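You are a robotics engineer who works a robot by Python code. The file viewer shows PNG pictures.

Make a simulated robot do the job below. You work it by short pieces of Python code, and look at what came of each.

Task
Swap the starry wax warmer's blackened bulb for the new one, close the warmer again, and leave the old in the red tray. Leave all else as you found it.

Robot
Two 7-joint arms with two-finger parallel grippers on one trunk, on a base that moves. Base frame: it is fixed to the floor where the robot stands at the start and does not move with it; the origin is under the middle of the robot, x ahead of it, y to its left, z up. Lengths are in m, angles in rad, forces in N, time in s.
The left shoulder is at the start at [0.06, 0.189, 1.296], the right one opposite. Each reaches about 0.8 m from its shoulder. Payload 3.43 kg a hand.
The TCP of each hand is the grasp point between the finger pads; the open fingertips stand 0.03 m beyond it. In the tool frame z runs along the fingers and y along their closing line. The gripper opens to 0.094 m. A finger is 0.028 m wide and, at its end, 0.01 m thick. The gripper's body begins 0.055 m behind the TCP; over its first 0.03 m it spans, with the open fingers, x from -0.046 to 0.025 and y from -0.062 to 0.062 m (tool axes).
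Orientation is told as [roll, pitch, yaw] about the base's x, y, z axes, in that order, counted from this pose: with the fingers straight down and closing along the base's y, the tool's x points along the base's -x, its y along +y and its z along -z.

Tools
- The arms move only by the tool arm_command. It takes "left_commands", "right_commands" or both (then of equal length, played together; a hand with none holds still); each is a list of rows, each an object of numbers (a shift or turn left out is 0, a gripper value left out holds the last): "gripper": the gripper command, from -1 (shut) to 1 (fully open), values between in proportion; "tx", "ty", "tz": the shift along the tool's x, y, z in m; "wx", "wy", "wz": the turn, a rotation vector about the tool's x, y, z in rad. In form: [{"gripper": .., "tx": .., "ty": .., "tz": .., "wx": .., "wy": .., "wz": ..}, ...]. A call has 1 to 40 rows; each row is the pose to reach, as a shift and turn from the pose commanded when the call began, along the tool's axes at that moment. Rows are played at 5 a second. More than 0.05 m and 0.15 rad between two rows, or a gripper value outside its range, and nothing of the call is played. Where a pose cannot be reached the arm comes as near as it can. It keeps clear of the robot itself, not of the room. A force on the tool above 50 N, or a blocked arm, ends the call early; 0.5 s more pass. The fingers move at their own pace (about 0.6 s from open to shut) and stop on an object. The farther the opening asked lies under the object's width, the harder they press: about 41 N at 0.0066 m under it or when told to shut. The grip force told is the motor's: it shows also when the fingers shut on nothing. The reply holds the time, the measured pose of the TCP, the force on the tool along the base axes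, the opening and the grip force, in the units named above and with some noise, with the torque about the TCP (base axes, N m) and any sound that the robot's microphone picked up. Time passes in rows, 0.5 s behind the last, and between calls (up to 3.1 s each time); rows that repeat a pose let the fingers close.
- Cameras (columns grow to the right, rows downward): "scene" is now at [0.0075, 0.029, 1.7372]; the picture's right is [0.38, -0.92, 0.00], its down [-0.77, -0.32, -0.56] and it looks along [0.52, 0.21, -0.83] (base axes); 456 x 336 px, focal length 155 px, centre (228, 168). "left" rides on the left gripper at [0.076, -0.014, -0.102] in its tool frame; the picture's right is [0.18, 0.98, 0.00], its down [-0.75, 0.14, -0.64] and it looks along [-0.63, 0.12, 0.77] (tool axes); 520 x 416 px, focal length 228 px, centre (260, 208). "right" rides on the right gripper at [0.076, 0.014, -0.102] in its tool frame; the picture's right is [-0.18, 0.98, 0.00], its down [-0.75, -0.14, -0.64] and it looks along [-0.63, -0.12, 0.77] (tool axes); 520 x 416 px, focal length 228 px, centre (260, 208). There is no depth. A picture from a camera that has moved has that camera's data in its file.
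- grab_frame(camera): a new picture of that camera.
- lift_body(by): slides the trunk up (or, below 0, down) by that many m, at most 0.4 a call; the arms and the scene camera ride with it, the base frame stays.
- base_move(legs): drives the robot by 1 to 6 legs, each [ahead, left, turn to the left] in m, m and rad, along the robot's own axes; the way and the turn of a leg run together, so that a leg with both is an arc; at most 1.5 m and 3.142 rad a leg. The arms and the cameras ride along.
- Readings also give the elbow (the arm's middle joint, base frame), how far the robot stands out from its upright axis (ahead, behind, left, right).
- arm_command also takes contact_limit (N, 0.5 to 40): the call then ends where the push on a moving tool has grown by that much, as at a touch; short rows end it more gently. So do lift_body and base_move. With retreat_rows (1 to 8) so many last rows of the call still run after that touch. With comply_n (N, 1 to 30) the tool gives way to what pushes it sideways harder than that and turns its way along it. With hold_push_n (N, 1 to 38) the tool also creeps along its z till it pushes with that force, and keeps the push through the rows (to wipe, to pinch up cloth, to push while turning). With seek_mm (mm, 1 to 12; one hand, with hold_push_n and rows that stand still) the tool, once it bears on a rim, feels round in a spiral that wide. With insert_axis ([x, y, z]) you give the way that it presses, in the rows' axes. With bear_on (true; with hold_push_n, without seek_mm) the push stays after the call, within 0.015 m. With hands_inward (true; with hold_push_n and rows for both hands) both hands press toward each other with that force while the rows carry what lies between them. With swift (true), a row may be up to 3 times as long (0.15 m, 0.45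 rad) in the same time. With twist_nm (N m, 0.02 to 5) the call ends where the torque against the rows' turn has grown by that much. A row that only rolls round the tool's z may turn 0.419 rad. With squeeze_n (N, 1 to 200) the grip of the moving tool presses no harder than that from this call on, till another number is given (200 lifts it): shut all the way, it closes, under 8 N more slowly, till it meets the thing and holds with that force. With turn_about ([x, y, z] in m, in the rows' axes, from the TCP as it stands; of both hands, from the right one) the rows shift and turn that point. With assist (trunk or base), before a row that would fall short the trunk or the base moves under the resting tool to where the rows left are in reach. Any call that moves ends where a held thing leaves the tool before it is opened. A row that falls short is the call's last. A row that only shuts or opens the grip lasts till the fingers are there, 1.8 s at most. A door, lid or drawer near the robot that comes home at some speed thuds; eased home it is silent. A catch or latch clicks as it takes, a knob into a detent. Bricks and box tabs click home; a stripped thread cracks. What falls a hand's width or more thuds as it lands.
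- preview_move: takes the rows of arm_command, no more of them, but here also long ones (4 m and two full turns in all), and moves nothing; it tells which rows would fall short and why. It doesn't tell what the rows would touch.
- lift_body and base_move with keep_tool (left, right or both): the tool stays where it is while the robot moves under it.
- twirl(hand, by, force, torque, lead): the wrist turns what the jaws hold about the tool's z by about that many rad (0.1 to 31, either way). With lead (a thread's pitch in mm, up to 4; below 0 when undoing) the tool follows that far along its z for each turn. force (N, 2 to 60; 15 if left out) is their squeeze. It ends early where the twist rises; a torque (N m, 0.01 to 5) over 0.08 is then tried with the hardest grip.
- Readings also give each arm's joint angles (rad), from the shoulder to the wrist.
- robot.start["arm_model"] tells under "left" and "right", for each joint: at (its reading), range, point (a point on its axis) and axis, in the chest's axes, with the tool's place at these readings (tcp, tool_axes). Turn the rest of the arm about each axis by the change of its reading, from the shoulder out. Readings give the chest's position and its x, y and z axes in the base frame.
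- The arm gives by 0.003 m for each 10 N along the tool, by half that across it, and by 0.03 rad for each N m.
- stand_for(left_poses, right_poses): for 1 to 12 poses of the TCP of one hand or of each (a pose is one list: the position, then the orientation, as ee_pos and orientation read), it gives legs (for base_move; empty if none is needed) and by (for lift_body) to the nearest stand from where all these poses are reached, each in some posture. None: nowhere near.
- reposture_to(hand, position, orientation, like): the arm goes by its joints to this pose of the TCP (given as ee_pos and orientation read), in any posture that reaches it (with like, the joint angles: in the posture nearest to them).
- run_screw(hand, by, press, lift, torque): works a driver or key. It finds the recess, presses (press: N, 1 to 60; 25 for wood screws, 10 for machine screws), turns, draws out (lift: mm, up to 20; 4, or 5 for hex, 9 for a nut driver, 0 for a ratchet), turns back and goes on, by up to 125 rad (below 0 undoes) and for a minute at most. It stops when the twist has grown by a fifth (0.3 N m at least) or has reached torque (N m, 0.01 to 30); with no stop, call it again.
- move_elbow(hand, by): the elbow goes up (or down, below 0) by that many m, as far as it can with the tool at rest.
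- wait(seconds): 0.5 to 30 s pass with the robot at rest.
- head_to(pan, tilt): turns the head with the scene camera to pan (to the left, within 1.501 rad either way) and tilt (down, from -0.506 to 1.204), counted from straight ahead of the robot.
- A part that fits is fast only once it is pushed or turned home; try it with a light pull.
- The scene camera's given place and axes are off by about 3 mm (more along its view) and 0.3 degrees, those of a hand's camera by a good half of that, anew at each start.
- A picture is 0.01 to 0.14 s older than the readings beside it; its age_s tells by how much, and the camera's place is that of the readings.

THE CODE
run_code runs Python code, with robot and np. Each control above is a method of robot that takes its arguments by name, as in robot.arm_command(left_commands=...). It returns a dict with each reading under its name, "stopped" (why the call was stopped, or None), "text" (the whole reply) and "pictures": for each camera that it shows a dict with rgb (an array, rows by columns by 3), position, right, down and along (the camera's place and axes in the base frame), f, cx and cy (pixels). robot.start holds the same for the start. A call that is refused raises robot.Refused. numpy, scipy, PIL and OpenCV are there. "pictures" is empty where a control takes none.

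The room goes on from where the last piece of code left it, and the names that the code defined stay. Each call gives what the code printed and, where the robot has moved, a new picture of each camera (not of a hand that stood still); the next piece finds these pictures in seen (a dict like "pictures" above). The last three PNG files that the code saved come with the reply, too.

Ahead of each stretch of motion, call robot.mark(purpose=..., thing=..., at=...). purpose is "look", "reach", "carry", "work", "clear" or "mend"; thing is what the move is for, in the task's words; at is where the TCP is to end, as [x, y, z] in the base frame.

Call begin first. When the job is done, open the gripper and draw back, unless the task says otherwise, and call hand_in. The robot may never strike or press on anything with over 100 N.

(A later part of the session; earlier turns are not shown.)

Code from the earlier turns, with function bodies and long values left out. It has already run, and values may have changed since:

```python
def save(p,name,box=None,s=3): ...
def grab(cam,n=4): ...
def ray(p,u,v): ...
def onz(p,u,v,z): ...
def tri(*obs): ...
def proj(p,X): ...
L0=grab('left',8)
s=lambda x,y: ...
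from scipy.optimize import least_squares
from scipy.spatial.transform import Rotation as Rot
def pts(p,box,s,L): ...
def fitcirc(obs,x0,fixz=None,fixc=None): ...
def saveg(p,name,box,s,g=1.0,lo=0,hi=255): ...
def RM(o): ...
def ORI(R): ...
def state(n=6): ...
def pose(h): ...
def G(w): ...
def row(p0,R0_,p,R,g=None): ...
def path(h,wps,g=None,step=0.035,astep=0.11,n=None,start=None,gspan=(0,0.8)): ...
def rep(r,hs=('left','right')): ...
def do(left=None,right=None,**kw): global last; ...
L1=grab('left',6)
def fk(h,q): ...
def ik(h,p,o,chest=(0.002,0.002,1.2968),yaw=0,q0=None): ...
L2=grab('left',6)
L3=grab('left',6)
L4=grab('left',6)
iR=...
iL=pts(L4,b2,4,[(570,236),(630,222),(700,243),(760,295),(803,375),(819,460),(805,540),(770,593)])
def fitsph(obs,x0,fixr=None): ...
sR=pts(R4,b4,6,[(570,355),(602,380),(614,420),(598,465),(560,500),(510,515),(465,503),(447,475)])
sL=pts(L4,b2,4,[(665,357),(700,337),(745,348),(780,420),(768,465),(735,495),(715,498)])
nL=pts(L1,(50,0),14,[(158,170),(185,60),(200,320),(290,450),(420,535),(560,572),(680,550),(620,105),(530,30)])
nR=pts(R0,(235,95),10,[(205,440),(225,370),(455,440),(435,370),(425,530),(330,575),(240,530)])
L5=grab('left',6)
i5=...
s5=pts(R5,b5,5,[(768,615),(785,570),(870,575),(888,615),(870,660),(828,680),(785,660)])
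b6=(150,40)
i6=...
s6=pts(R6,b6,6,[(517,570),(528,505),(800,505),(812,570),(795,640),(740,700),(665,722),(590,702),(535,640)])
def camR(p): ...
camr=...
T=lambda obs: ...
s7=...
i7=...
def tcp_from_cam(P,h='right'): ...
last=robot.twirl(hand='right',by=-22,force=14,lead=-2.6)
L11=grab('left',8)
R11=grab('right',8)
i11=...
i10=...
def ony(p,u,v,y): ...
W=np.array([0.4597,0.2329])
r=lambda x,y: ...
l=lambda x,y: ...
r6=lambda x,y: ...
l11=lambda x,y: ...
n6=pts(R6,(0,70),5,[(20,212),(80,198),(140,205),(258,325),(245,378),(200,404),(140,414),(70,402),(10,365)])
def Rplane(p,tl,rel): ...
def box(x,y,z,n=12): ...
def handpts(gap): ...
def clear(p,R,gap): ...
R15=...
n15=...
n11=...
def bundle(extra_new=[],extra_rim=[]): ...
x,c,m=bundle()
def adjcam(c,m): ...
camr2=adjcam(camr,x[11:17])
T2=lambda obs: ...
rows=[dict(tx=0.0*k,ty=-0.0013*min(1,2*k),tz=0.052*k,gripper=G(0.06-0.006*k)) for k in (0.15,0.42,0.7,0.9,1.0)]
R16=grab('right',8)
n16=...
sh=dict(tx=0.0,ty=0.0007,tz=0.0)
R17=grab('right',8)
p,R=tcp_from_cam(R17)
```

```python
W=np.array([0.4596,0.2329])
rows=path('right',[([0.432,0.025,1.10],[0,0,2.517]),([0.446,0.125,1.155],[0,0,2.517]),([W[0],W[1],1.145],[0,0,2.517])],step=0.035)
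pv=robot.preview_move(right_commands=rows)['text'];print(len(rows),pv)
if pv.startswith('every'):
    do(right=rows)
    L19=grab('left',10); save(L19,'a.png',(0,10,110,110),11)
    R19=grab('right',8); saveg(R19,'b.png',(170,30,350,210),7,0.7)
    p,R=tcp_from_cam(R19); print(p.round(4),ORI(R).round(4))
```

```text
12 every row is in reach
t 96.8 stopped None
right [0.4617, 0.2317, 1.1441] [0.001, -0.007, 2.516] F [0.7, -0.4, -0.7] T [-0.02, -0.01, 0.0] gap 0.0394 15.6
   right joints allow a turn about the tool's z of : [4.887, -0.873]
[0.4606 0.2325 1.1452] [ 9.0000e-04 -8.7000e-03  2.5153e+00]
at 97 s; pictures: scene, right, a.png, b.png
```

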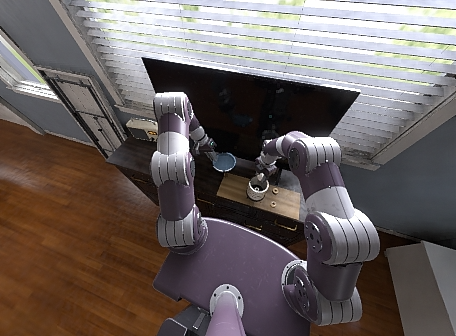

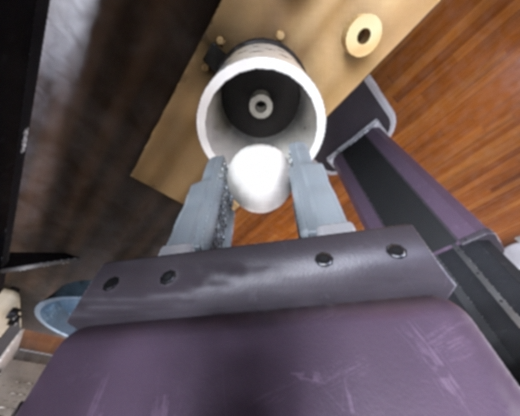

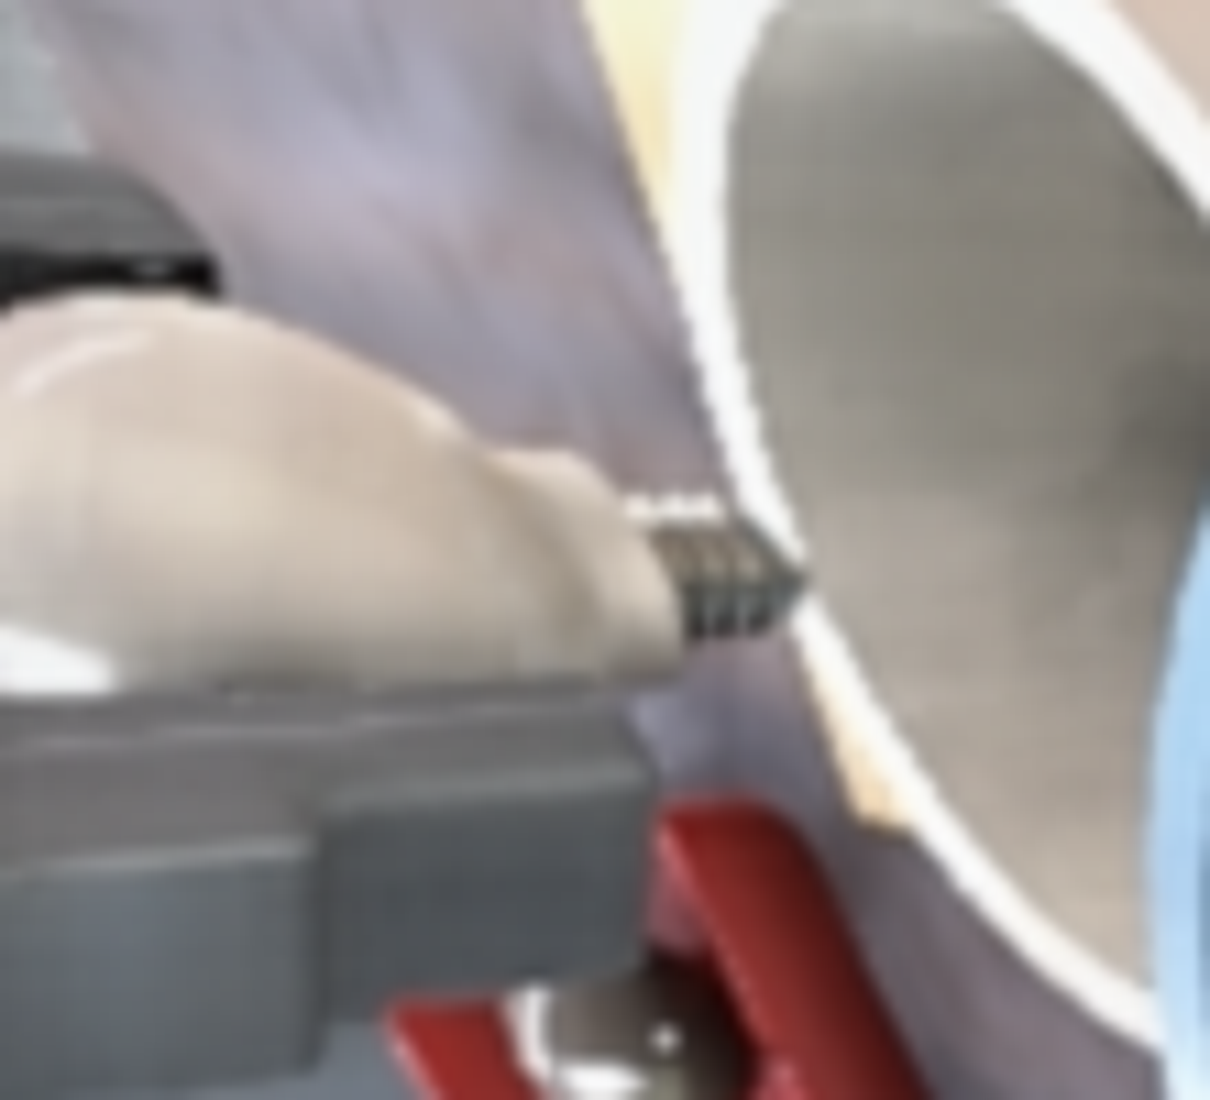

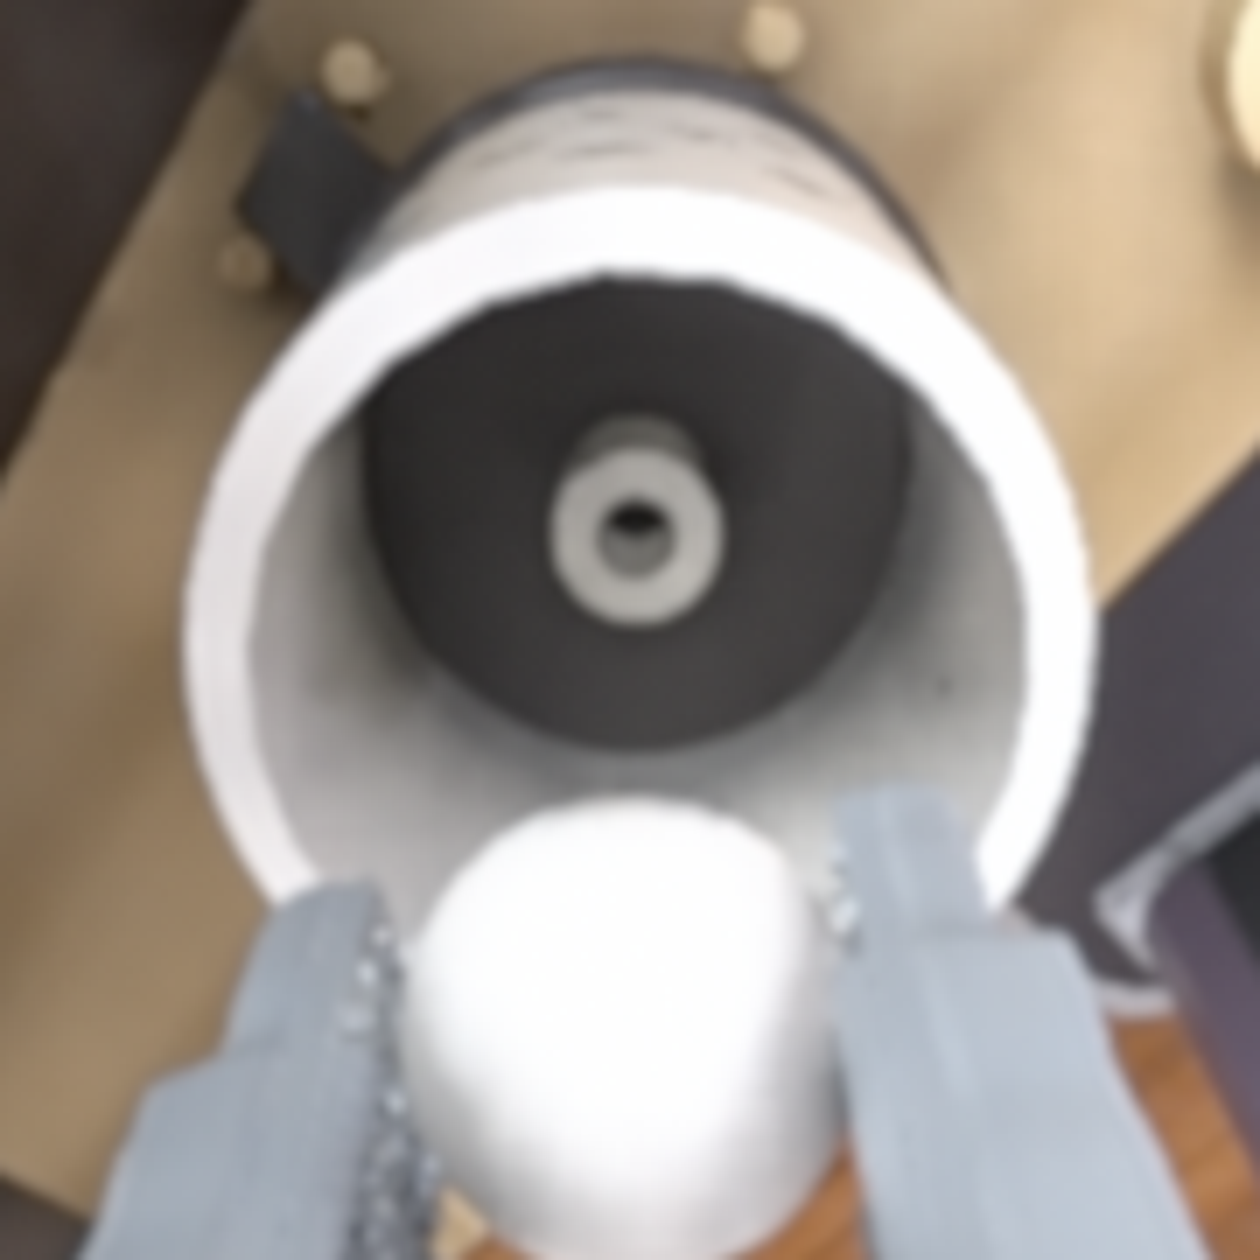

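```python
p19,Rr19=tcp_from_cam(R19)
def lateral(Lp,u,v,p,R):
    # offset of a ray from the tool's z axis, across the view, and the tool z where it passes
    o,d=ray(Lp,u,v); n=np.cross(d,R[:,2]); n/=np.linalg.norm(n)
    s=np.linalg.lstsq(np.array([R[:,2],-d,n]).T,o-p,rcond=None)[0]
    return round(s[2],4),round(s[0],4),(R.T@n).round(2)
for nm,(a,b) in dict(tip=(808,580),capt=(700,497),capb=(730,640),collt=(555,452),globet=(120,293)).items(): print(nm,lateral(L19,a/11,10+b/11,p19,Rr19))
p11,Rr11=tcp_from_cam(R11)
for nm,(a,b) in dict(tip=(586,458),capt=(510,405),capb=(535,500),collt=(400,368),globet=(70,243)).items(): print('old',nm,lateral(L11,a/8,b/8,p11,Rr11))
print('socket',tri((adjcam(R19,x[11:17]),170+637/7,30+538/7),(adjcam(R11,x[11:17]),170+632/7,30+507/7)))
pm=(p19+pose('right')[0])/2
rows=path('right',[([W[0],W[1],1.10],[0,0,3.25])],start=(pm,RM([0.001,-0.006,2.516])),astep=0.13)
do(right=rows)
L20=grab('left',10); save(L20,'a.png',(10,10,120,110),11)
R20=grab('right',8); saveg(R20,'b.png',(170,40,350,220),7,0.7)
p,R=tcp_from_cam(R20); print(p.round(4),ORI(R).round(4))
```

```text
tip (np.float64(0.0024), np.float64(0.0665), array([ 0.64, -0.77, -0.  ]))
capt (np.float64(-0.0048), np.float64(0.0598), array([ 0.66, -0.75, -0.  ]))
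capb (np.float64(0.007), np.float64(0.0567), array([ 0.63, -0.78, -0.  ]))
collt (np.float64(-0.0085), np.float64(0.0488), array([ 0.67, -0.75, -0.  ]))
globet (np.float64(-0.0198), np.float64(0.0214), array([ 0.69, -0.72, -0.  ]))
old tip (np.float64(-0.0003), np.float64(0.0678), array([ 0.96, -0.28,  0.  ]))
old capt (np.float64(-0.0064), np.float64(0.0608), array([ 0.97, -0.26, -0.  ]))
old capb (np.float64(0.0042), np.float64(0.0589), array([ 0.96, -0.29, -0.  ]))
old collt (np.float64(-0.0104), np.float64(0.0495), array([ 0.97, -0.25,  0.  ]))
old globet (np.float64(-0.0218), np.float64(0.0211), array([ 0.98, -0.21, -0.  ]))
socket (array([0.4575, 0.2339, 0.9724]), [0.0008, 0.0008])
t 99.0 stopped None
right [0.4602, 0.2326, 1.101] [0.002, 0.0, -3.034] F [-0.5, -0.9, -0.5] T [-0.01, -0.04, 0.03] gap 0.0394 15.9
   right joints allow a turn about the tool's z of : [5.76, -0.175]
[0.4586 0.2338 1.1003] [-1.0000e-04 -1.5000e-03 -3.0365e+00]
at 99 s; pictures: scene, right, a.png, b.png
```

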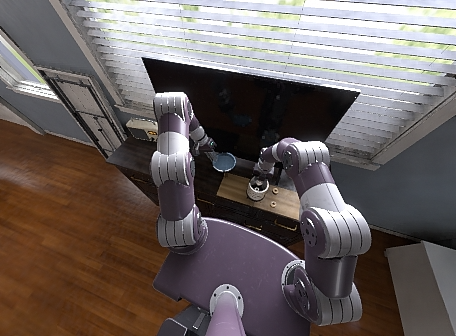

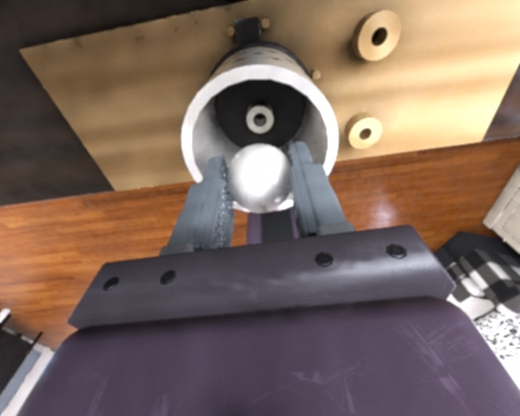

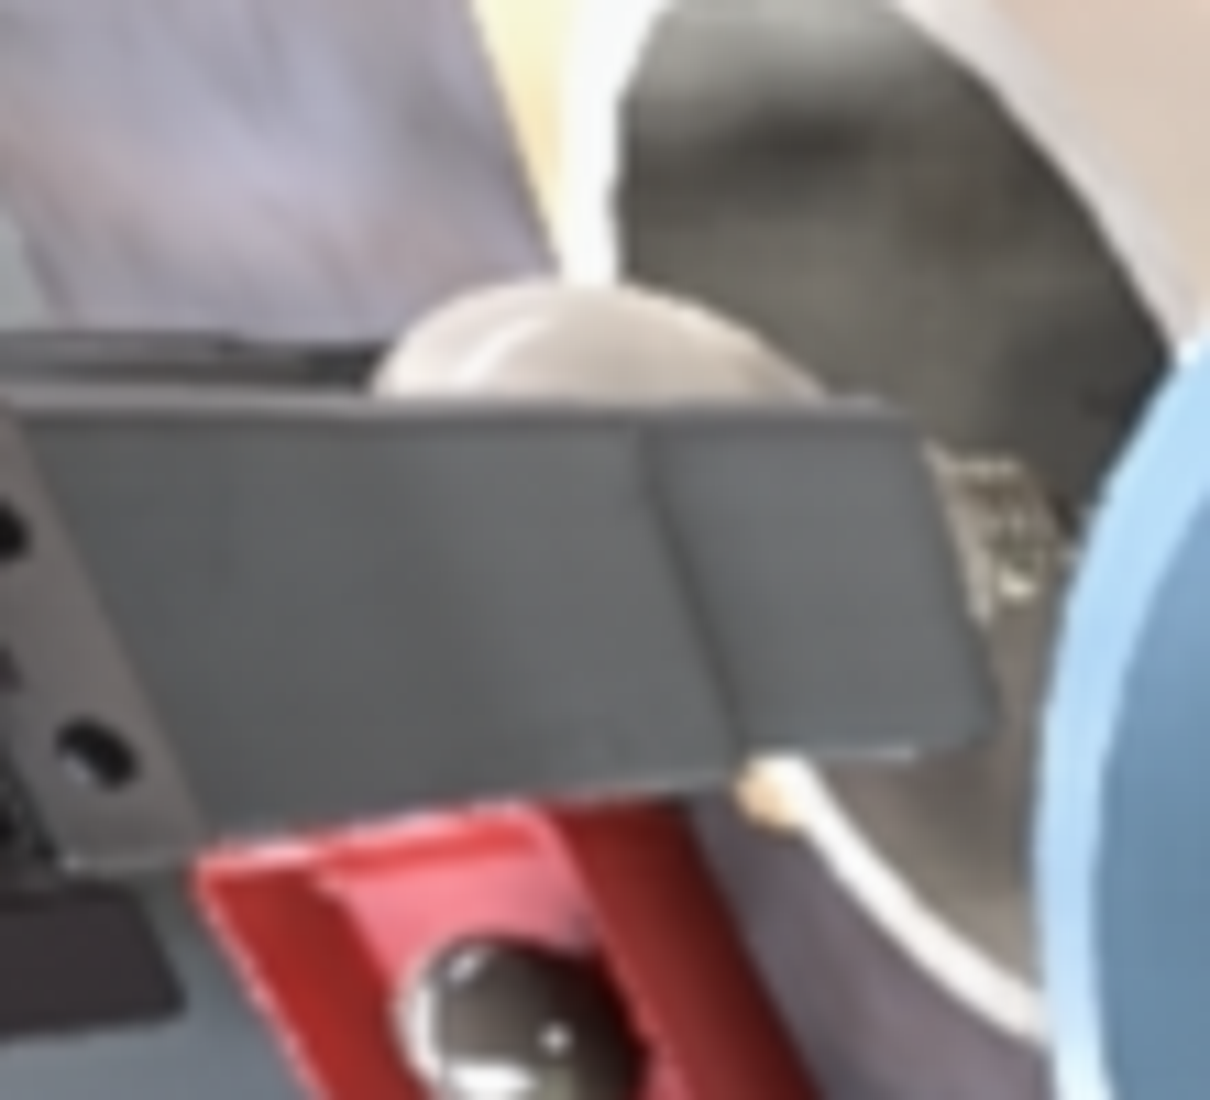

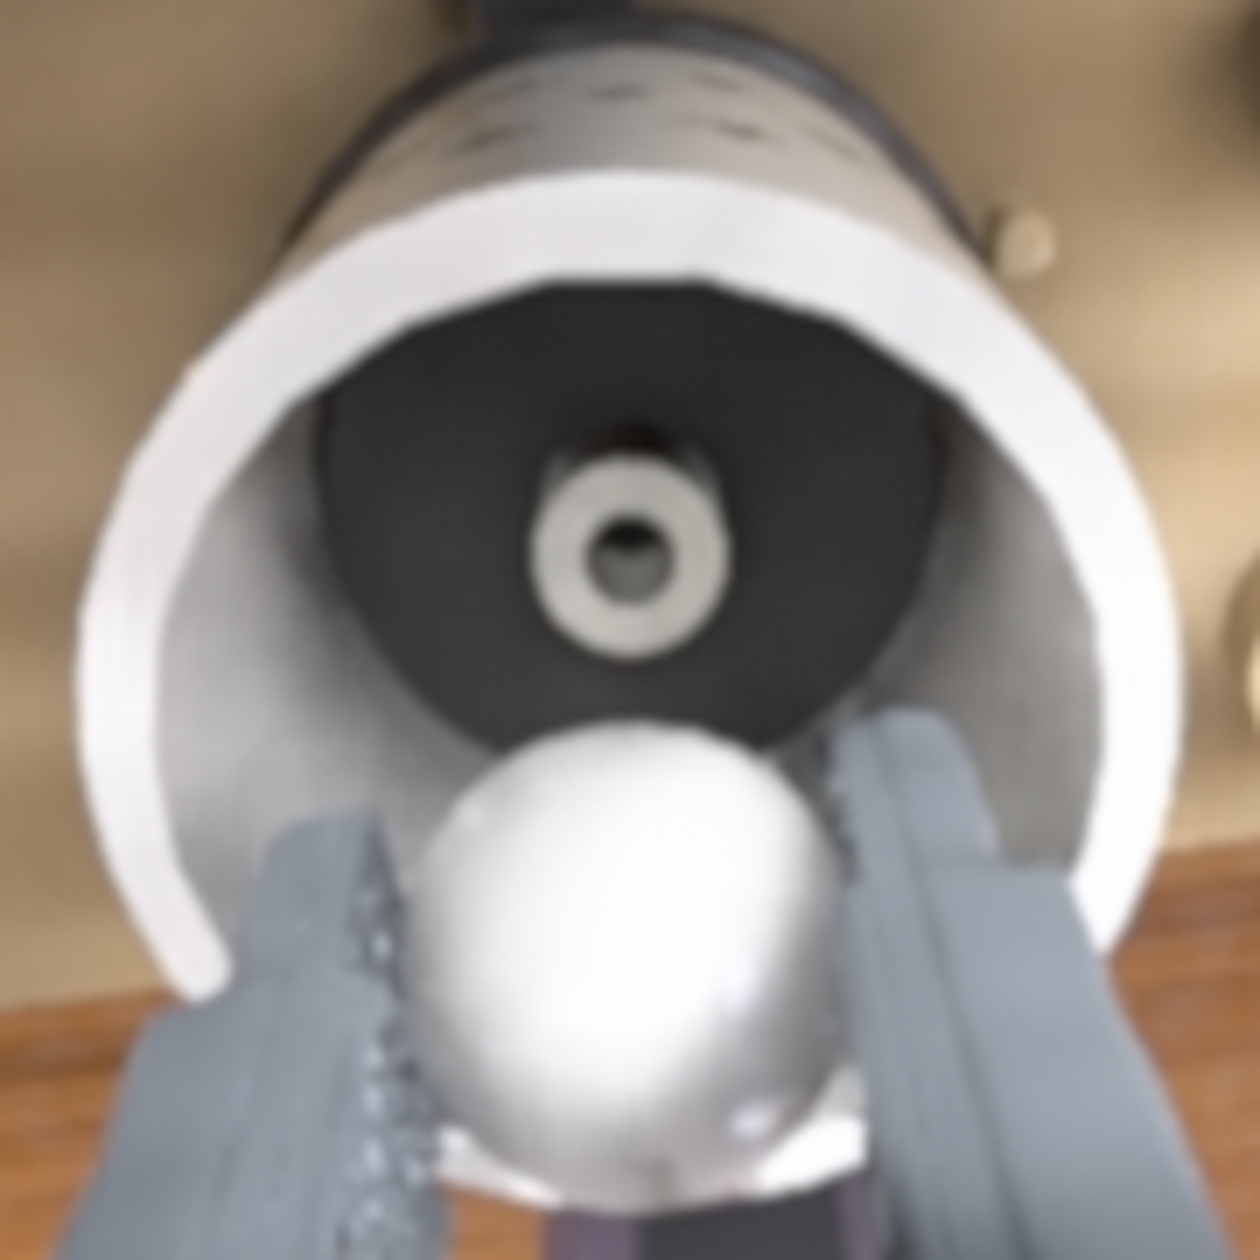

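```python
p20,Rr20=tcp_from_cam(R20)
for nm,(a,b) in dict(tip=(1078,520),capt=(1000,455),capb=(1020,603),globet=(555,280)).items(): print(nm,lateral(L20,10+a/11,10+b/11,p20,Rr20))
i20=pts(R20,(170,40),7,[(155,740),(163,620),(208,505),(290,403),(408,325),(550,281),(700,278),(838,320),(958,398),(1045,498),(1093,615),(1103,735),(1085,850),(170,855),(215,950)])
print(fitcirc(T2(i20),[0,0,.048,.048],fixz=.048))
for z in (.119,.122,.125): print(onz(camr2,170+630/7,40+557/7,z))
pm=(p20+pose('right')[0])/2; print(pm)
rows=path('right',[([W[0],W[1],1.05],[0,0,3.25])],start=(pm,RM([0.001,-0.001,3.249])),step=0.014)
do(right=rows)
R21=grab('right',8); saveg(R21,'b.png',(150,40,380,240),6,0.7)
p,R=tcp_from_cam(R21); print(p.round(4),ORI(R).round(4))
```

```text
tip (np.float64(-0.0002), np.float64(0.0644), array([ 0.99, -0.13,  0.  ]))
capt (np.float64(-0.0064), np.float64(0.0577), array([ 0.99, -0.11, -0.  ]))
capb (np.float64(0.0072), np.float64(0.054), array([ 0.99, -0.15,  0.  ]))
globet (np.float64(-0.0204), np.float64(0.0186), array([ 1.  , -0.07, -0.  ]))
(array([ 0.0004, -0.0002,  0.1159,  0.0479]), 0.00018)
[0.00133937 0.00023962 0.119     ]
[3.49113072e-04 5.37982673e-05 1.22000000e-01]
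[-0.00064115 -0.00013202  0.125     ]
[0.45939651 0.23322391 1.10065958]
t 100.8 stopped None
right [0.4606, 0.2334, 1.0503] [0.002, 0.0, -3.034] F [-0.6, 0.6, 0.3] T [0.03, 0.03, 0.01] gap 0.0394 16.2
   right joints allow a turn about the tool's z of : [5.76, -0.175]
[0.4594 0.2342 1.0509] [ 1.4000e-03 -3.3000e-03 -3.0363e+00]
at 101 s; pictures: scene, right, b.png
```

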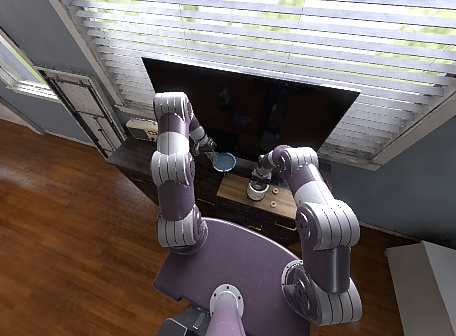

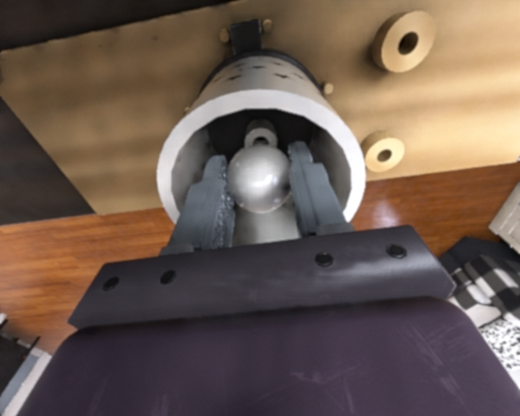

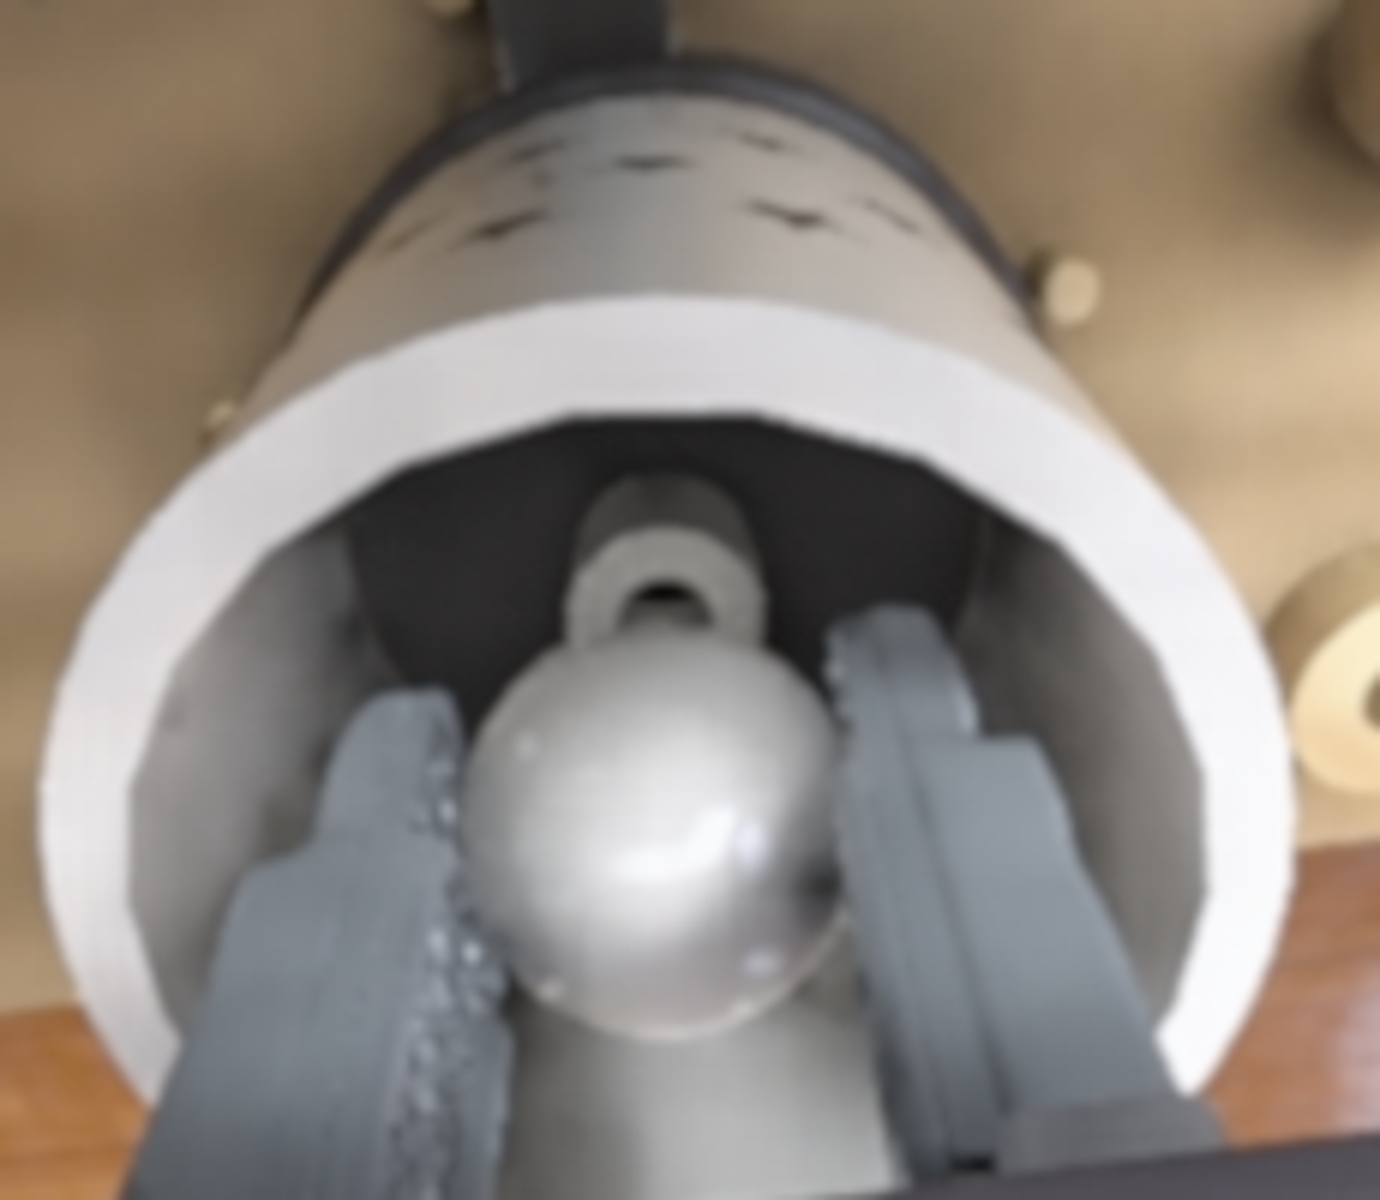

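```python
i21=pts(R21,b6,6,[(127,900),(131,790),(175,665),(268,550),(400,468),(570,412),(755,411),(922,458),(1060,540),(1158,655),(1203,770),(1210,890),(1177,1010),(160,1005)])
fc=fitcirc(T2(i21),[0,0,0,.048],fixz=-0.002);print(fc)
so=pts(R21,b6,6,[(563,615),(580,570),(620,536),(665,525),(715,537),(752,570),(770,615)])
fs=fitcirc(T2(so),[0,0,0.07,.014],fixz=0.072);print(fs)
off=np.clip((fc[0][:2]+fs[0][:2])/2,-.0015,.0015); print(off)
rows=[dict(tx=float(off[0]),ty=float(off[1]),tz=float(z)) for z in np.r_[0.003,0.006,np.arange(0.008,0.0215,0.001)]]
do(right=rows,contact_limit=3)
R22=grab('right',8); saveg(R22,'b.png',(150,40,380,240),6,0.7)
p,R=tcp_from_cam(R22); print(p.round(4),ORI(R).round(4))
```

```text
(array([-0.0016,  0.0004,  0.    ,  0.0483]), 0.0001)
(array([-0.0028,  0.0003,  0.07  ,  0.0139]), 6e-05)
[-0.0015   0.00035]
t 103.8 stopped stopped in row 12 (right hand): the force on the tool changed by as much as was asked; the commanded pose now lies on the row's line, as far along as the tool got
right [0.4605, 0.2316, 1.0363] [0.0, 0.002, -3.034] F [1.4, 1.4, -0.3] T [0.06, -0.05, 0.01] gap 0.0394 16.4
   right joints allow a turn about the tool's z of : [5.76, -0.175]
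   stopped in row 12 (right hand) : the force on the tool changed by as much as was asked; the commanded pose now lies on the row's line, as far along as the tool got
[0.4594 0.2323 1.0349] [-5.0000e-04 -8.0000e-04 -3.0352e+00]
at 104 s; pictures: scene, right, b.png
```

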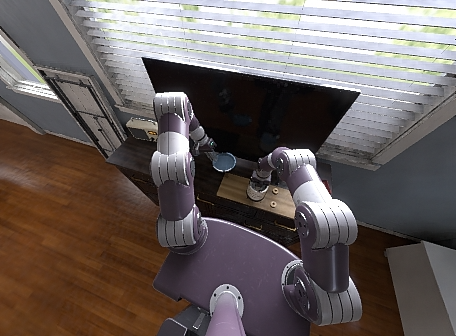

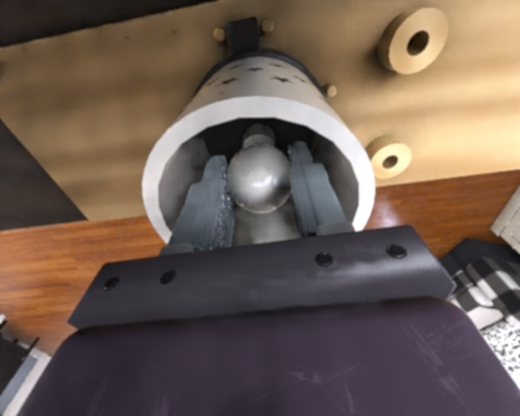

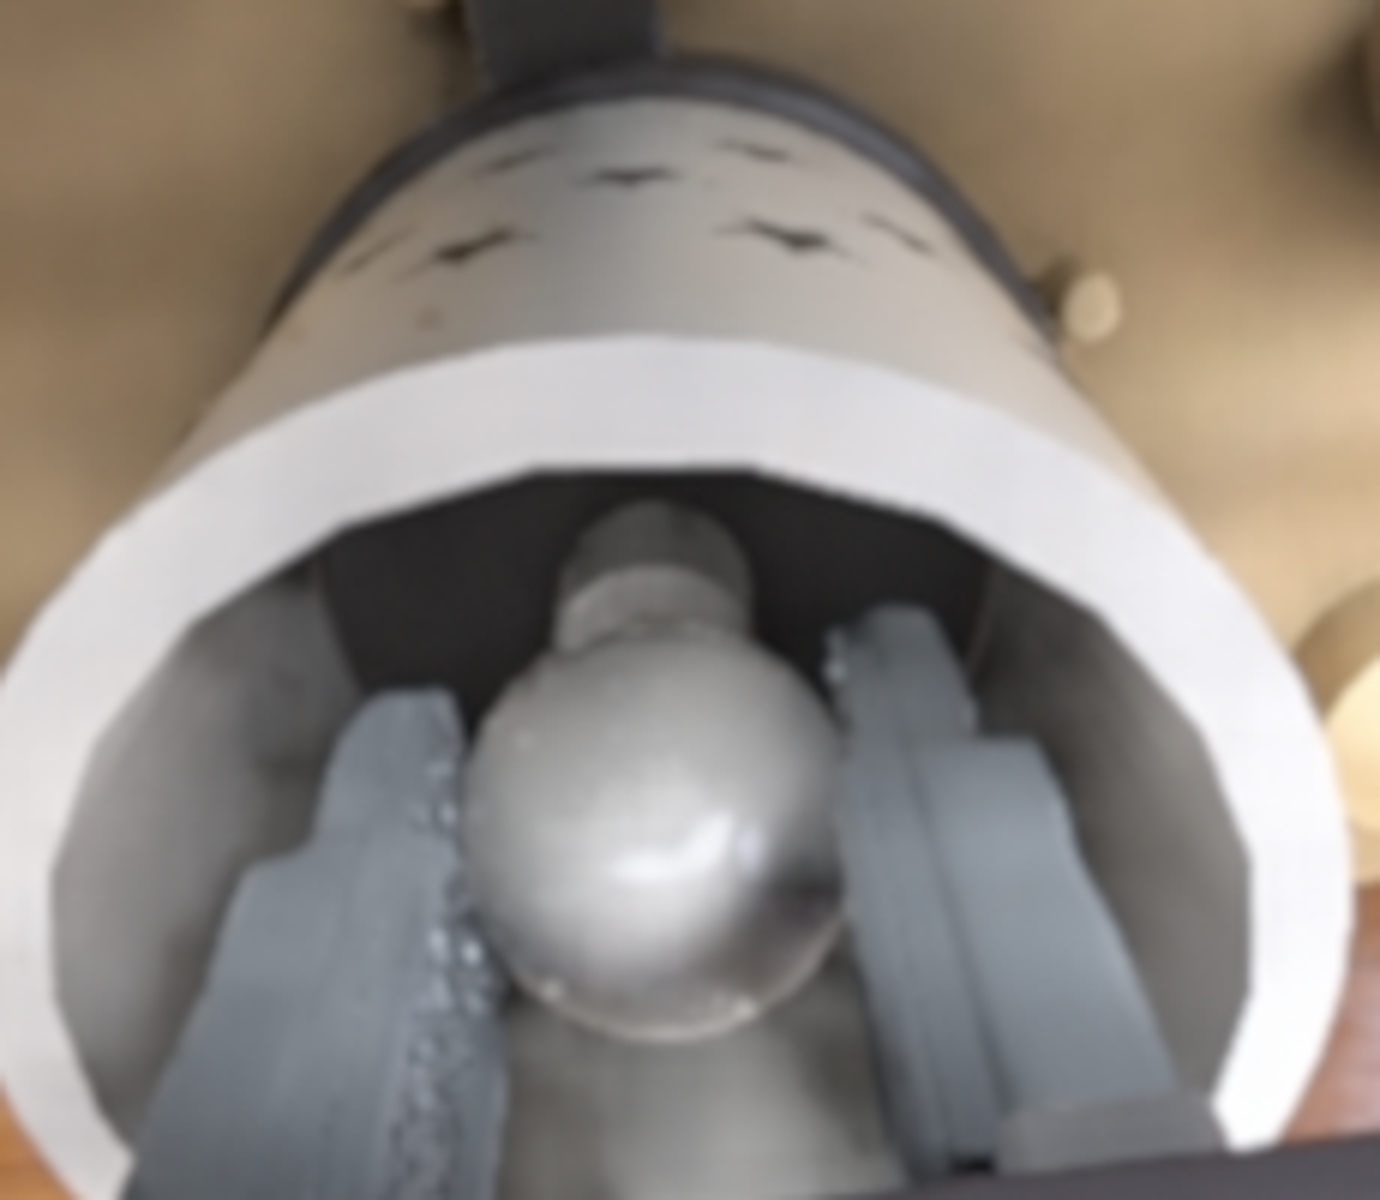

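```python
robot.mark(purpose='work',thing='the new bulb',at=[W[0],W[1],1.027])
ang=np.r_[0,0,0.08,0.22,np.arange(0.45,5.3,0.3),5.4]
rows=[dict(tx=0.0003,ty=-0.0004,wz=float(a)) for a in ang]
print(len(rows),robot.preview_move(right_commands=rows)['text'])
do(right=rows,hold_push_n=4,twist_nm=0.2); print(last['text'])
R23=grab('right',8); saveg(R23,'b.png',(150,40,380,240),6,0.7)
L23=grab('left',6); save(L23,'a.png',(0,0,200,160),5)
p,R=tcp_from_cam(R23); print(p.round(4),ORI(R).round(4))
```

```text
22 every row is in reach
t 108.6 stopped None
right [0.4594, 0.2337, 1.0327] [-0.002, 0.006, -2.149] F [3.8, 1.7, 1.5] T [0.03, 0.01, 0.05] gap 0.0394 15.9
   right joints allow a turn about the tool's z of : [0.349, -5.585]
t: 108.6
left_ee_pos: [0.4602, 0.5116, 1.1641]
left_orientation: [-0.452, -0.004, -0.001]
left_wrist_force: [1.3, -0.1, -1.5]
left_wrist_torque: [0.15, 0.01, 0.02]
left_finger_gap: 0.0066
left_finger_force: 40.7
left_joint angles: [0.464, 0.799, 0.141, 1.604, 0.534, 0.88, -0.869]
left_elbow: [0.2944, 0.5142, 1.5512]
right_ee_pos: [0.4594, 0.2337, 1.0327]
right_orientation: [-0.002, 0.006, -2.149]
right_wrist_force: [3.8, 1.7, 1.5]
right_wrist_torque: [0.03, 0.01, 0.05]
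right_finger_gap: 0.0394
right_finger_force: 15.9
right_joint angles: [-0.485, 0.906, 0.552, 1.182, 0.005, 0.496, 2.63]
right_elbow: [0.3132, 0.1565, 1.4607]
right joints allow a turn about the tool's z of: [0.349, -5.585]
trunk travel left (down, up): [-0.95, 0.04]
robot x, y, heading: [0.0006, 0.2075, -0.0]
stands out: [0.539, 0.23, 0.451, 0.275]
chest position: [0.0044, 0.2137, 1.3778]
chest axes: [[1.0, -0.0002, -0.0026], [0.0002, 1.0, -0.0017], [0.0026, 0.0017, 1.0]]
head pan, tilt: [0.394, 0.977]
[0.4591 0.2335 1.0319] [ 0.      0.0031 -2.1491]
at 109 s; pictures: scene, right, b.png, a.png
```

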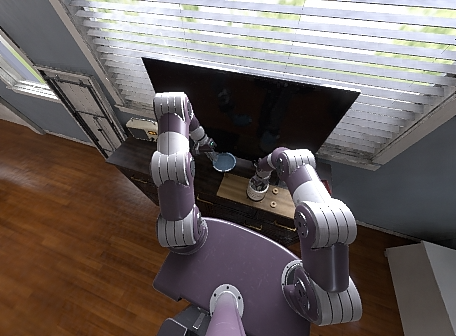

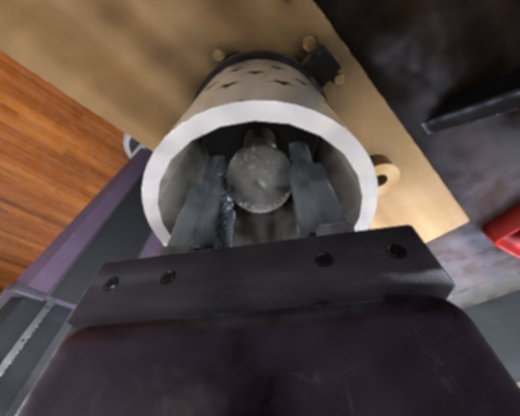

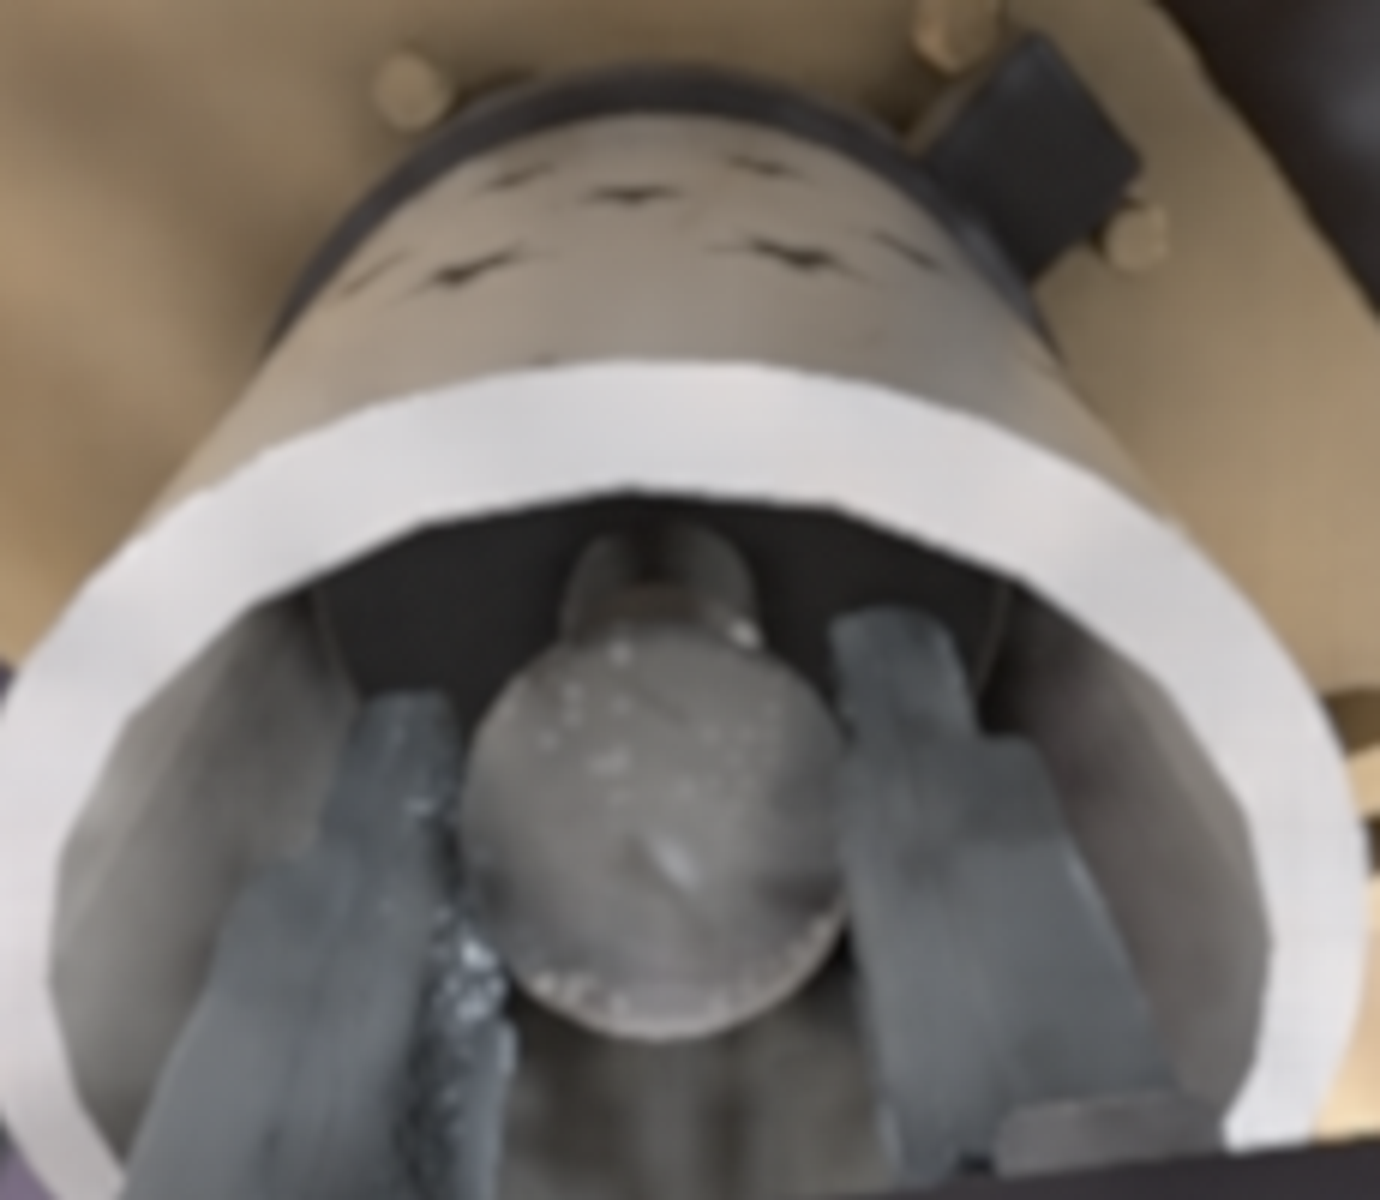

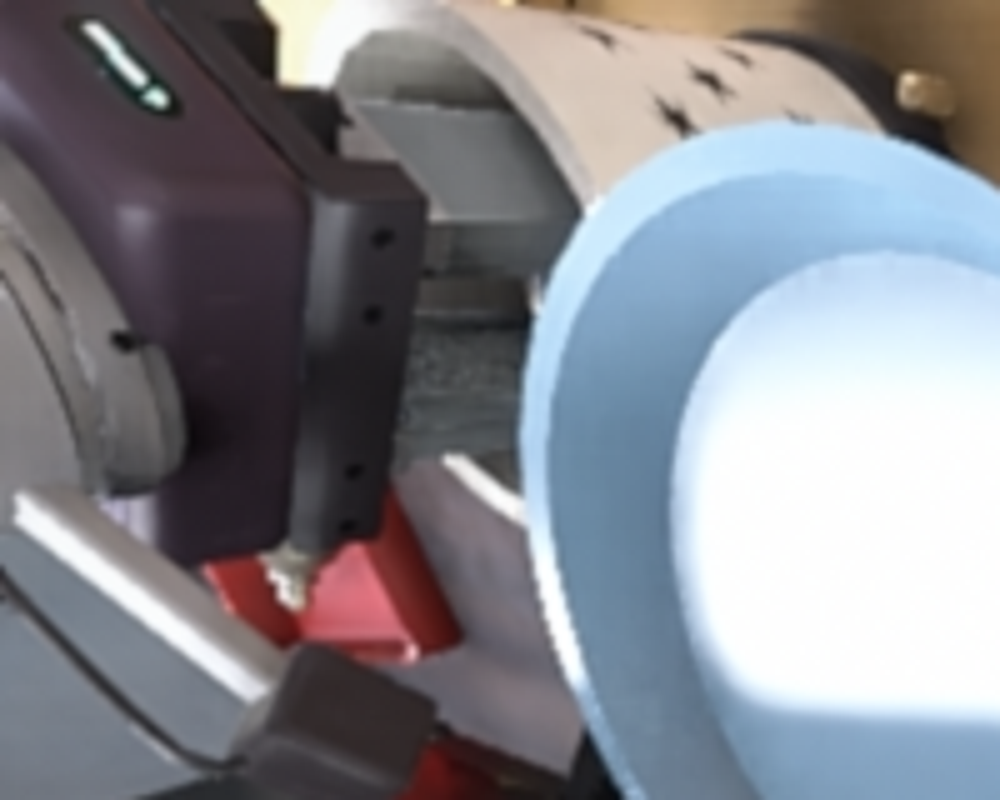

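```python
p,R=pose('right'); d=R.T@np.array([0.0005,0.0002,0])
rows=[dict(tx=float(d[0]),ty=float(d[1]),tz=z) for z in (-0.0005,-0.001,-0.0016,-0.0016,-0.0016)]
do(right=rows)
R24=grab('right',8); p,R=tcp_from_cam(R24); print(p.round(4),ORI(R).round(4))
```

```text
t 109.7 stopped None
right [0.4594, 0.2337, 1.0327] [0.0, 0.006, -2.146] F [0.6, 1.0, 0.1] T [0.07, -0.03, -0.02] gap 0.0394 15.5
   left_mean force : [0.54, 0.29, -1.99]
   right_mean force : [1.46, 1.94, 0.2]
   right joints allow a turn about the tool's z of : [0.349, -5.585]
[0.4591 0.2334 1.0318] [-7.0000e-04  2.7000e-03 -2.1464e+00]
at 110 s; pictures: scene
```

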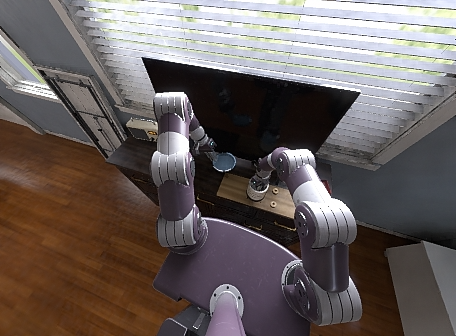

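```python
rows=[dict(tz=z) for z in (-0.0008,-0.0015,-0.002,-0.002,-0.002)]
do(right=rows,contact_limit=3.5)
R25=grab('right',8); p,R=tcp_from_cam(R25); print(p.round(4),ORI(R).round(4))
a=np.concatenate([R23['rgb'][40:240,170:350],R25['rgb'][40:240,170:350]],1); saveg(dict(rgb=a),'a.png',None,4,.7)
```

```text
t 110.8 stopped stopped in row 3 (right hand): the force on the tool changed by as much as was asked; the commanded pose now lies on the row's line, as far along as the tool got
right [0.4594, 0.2336, 1.0327] [-0.002, 0.004, -2.146] F [0.7, 2.4, 0.4] T [0.05, 0.02, -0.04] gap 0.0394 15.8
   right joints allow a turn about the tool's z of : [0.349, -5.585]
   stopped in row 3 (right hand) : the force on the tool changed by as much as was asked; the commanded pose now lies on the row's line, as far along as the tool got
[0.4599 0.2328 1.0333] [-0.0024  0.003  -2.1484]
at 111 s; pictures: scene, a.png
```

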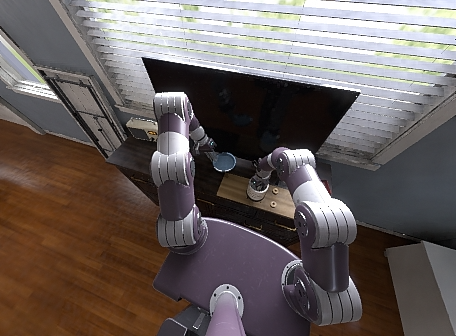

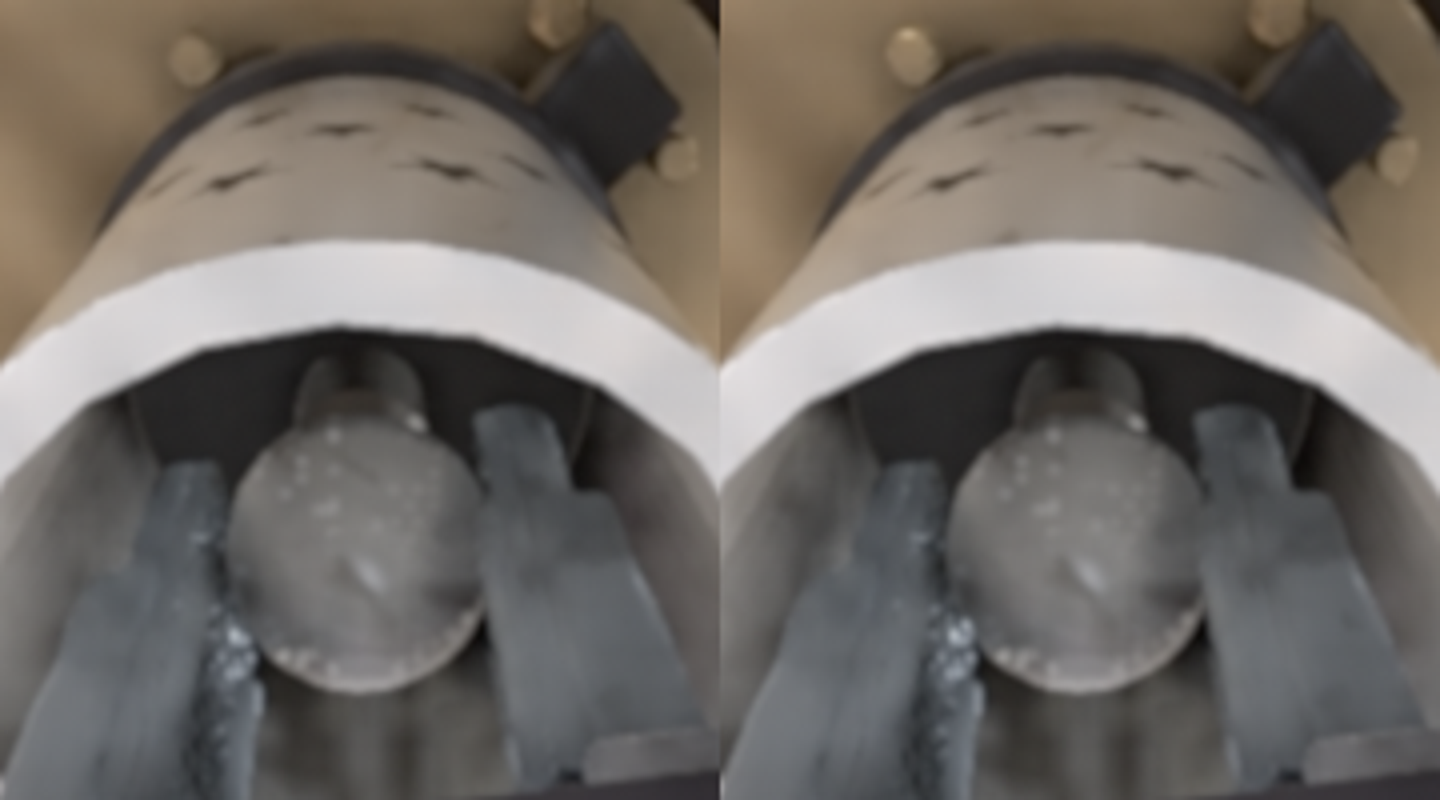

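```python
last=robot.twirl(hand='right',by=20,force=14,lead=2.5); rep(last); print(last['text'])
L26=grab('left',6); save(L26,'a.png',(0,0,200,160),5)
R26=grab('right',8); saveg(R26,'b.png',(150,40,380,240),6,0.7)
p,R=tcp_from_cam(R26); print(p.round(4),ORI(R).round(4))
```

```text
t 165.1 stopped it turns too hard, or the strokes slip, at about 1.17 N m
left [0.4601, 0.5113, 1.1641] [-0.452, -0.004, -0.001] F [0.2, 0.0, -1.6] T [0.16, 0.02, 0.0] gap 0.0066 41.0
right [0.4612, 0.2332, 1.0284] [-0.006, 0.0, 1.979] F [0.3, 0.6, -0.8] T [0.03, -0.04, -0.02] gap 0.0598 0.1
   left_mean force : [0.28, 0.27, -1.81]
   right_mean force : [-0.6, 0.38, -0.05]
   fingers rolled : 14.713
   strokes : 9
t: 165.1
left_ee_pos: [0.4601, 0.5113, 1.1641]
left_orientation: [-0.452, -0.004, -0.001]
left_wrist_force: [0.2, 0.0, -1.6]
left_mean force: [0.28, 0.27, -1.81]
left_wrist_torque: [0.16, 0.02, 0.0]
left_finger_gap: 0.0066
left_finger_force: 41.0
left_joint angles: [0.466, 0.799, 0.141, 1.602, 0.534, 0.881, -0.869]
left_elbow: [0.2944, 0.5142, 1.5512]
right_ee_pos: [0.4612, 0.2332, 1.0284]
right_orientation: [-0.006, 0.0, 1.979]
right_wrist_force: [0.3, 0.6, -0.8]
right_mean force: [-0.6, 0.38, -0.05]
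right_wrist_torque: [0.03, -0.04, -0.02]
right_finger_gap: 0.0598
right_finger_force: 0.1
right_joint angles: [-0.485, 0.929, 0.529, 1.189, -0.002, 0.487, -1.491]
right_elbow: [0.3153, 0.1567, 1.4585]
trunk travel left (down, up): [-0.95, 0.04]
robot x, y, heading: [0.0006, 0.2075, -0.0]
stands out: [0.514, 0.23, 0.45, 0.276]
chest position: [0.0041, 0.2132, 1.3778]
chest axes: [[1.0, -0.0002, -0.0024], [0.0002, 1.0, -0.0013], [0.0024, 0.0013, 1.0]]
head pan, tilt: [0.394, 0.977]
fingers rolled: 14.713
strokes: 9
stopped: it turns too hard, or the strokes slip, at about 1.17 N m
[0.4595 0.2334 1.0287] [-0.0053 -0.0026  1.9774]
at 165 s; pictures: scene, right, a.png, b.png
```

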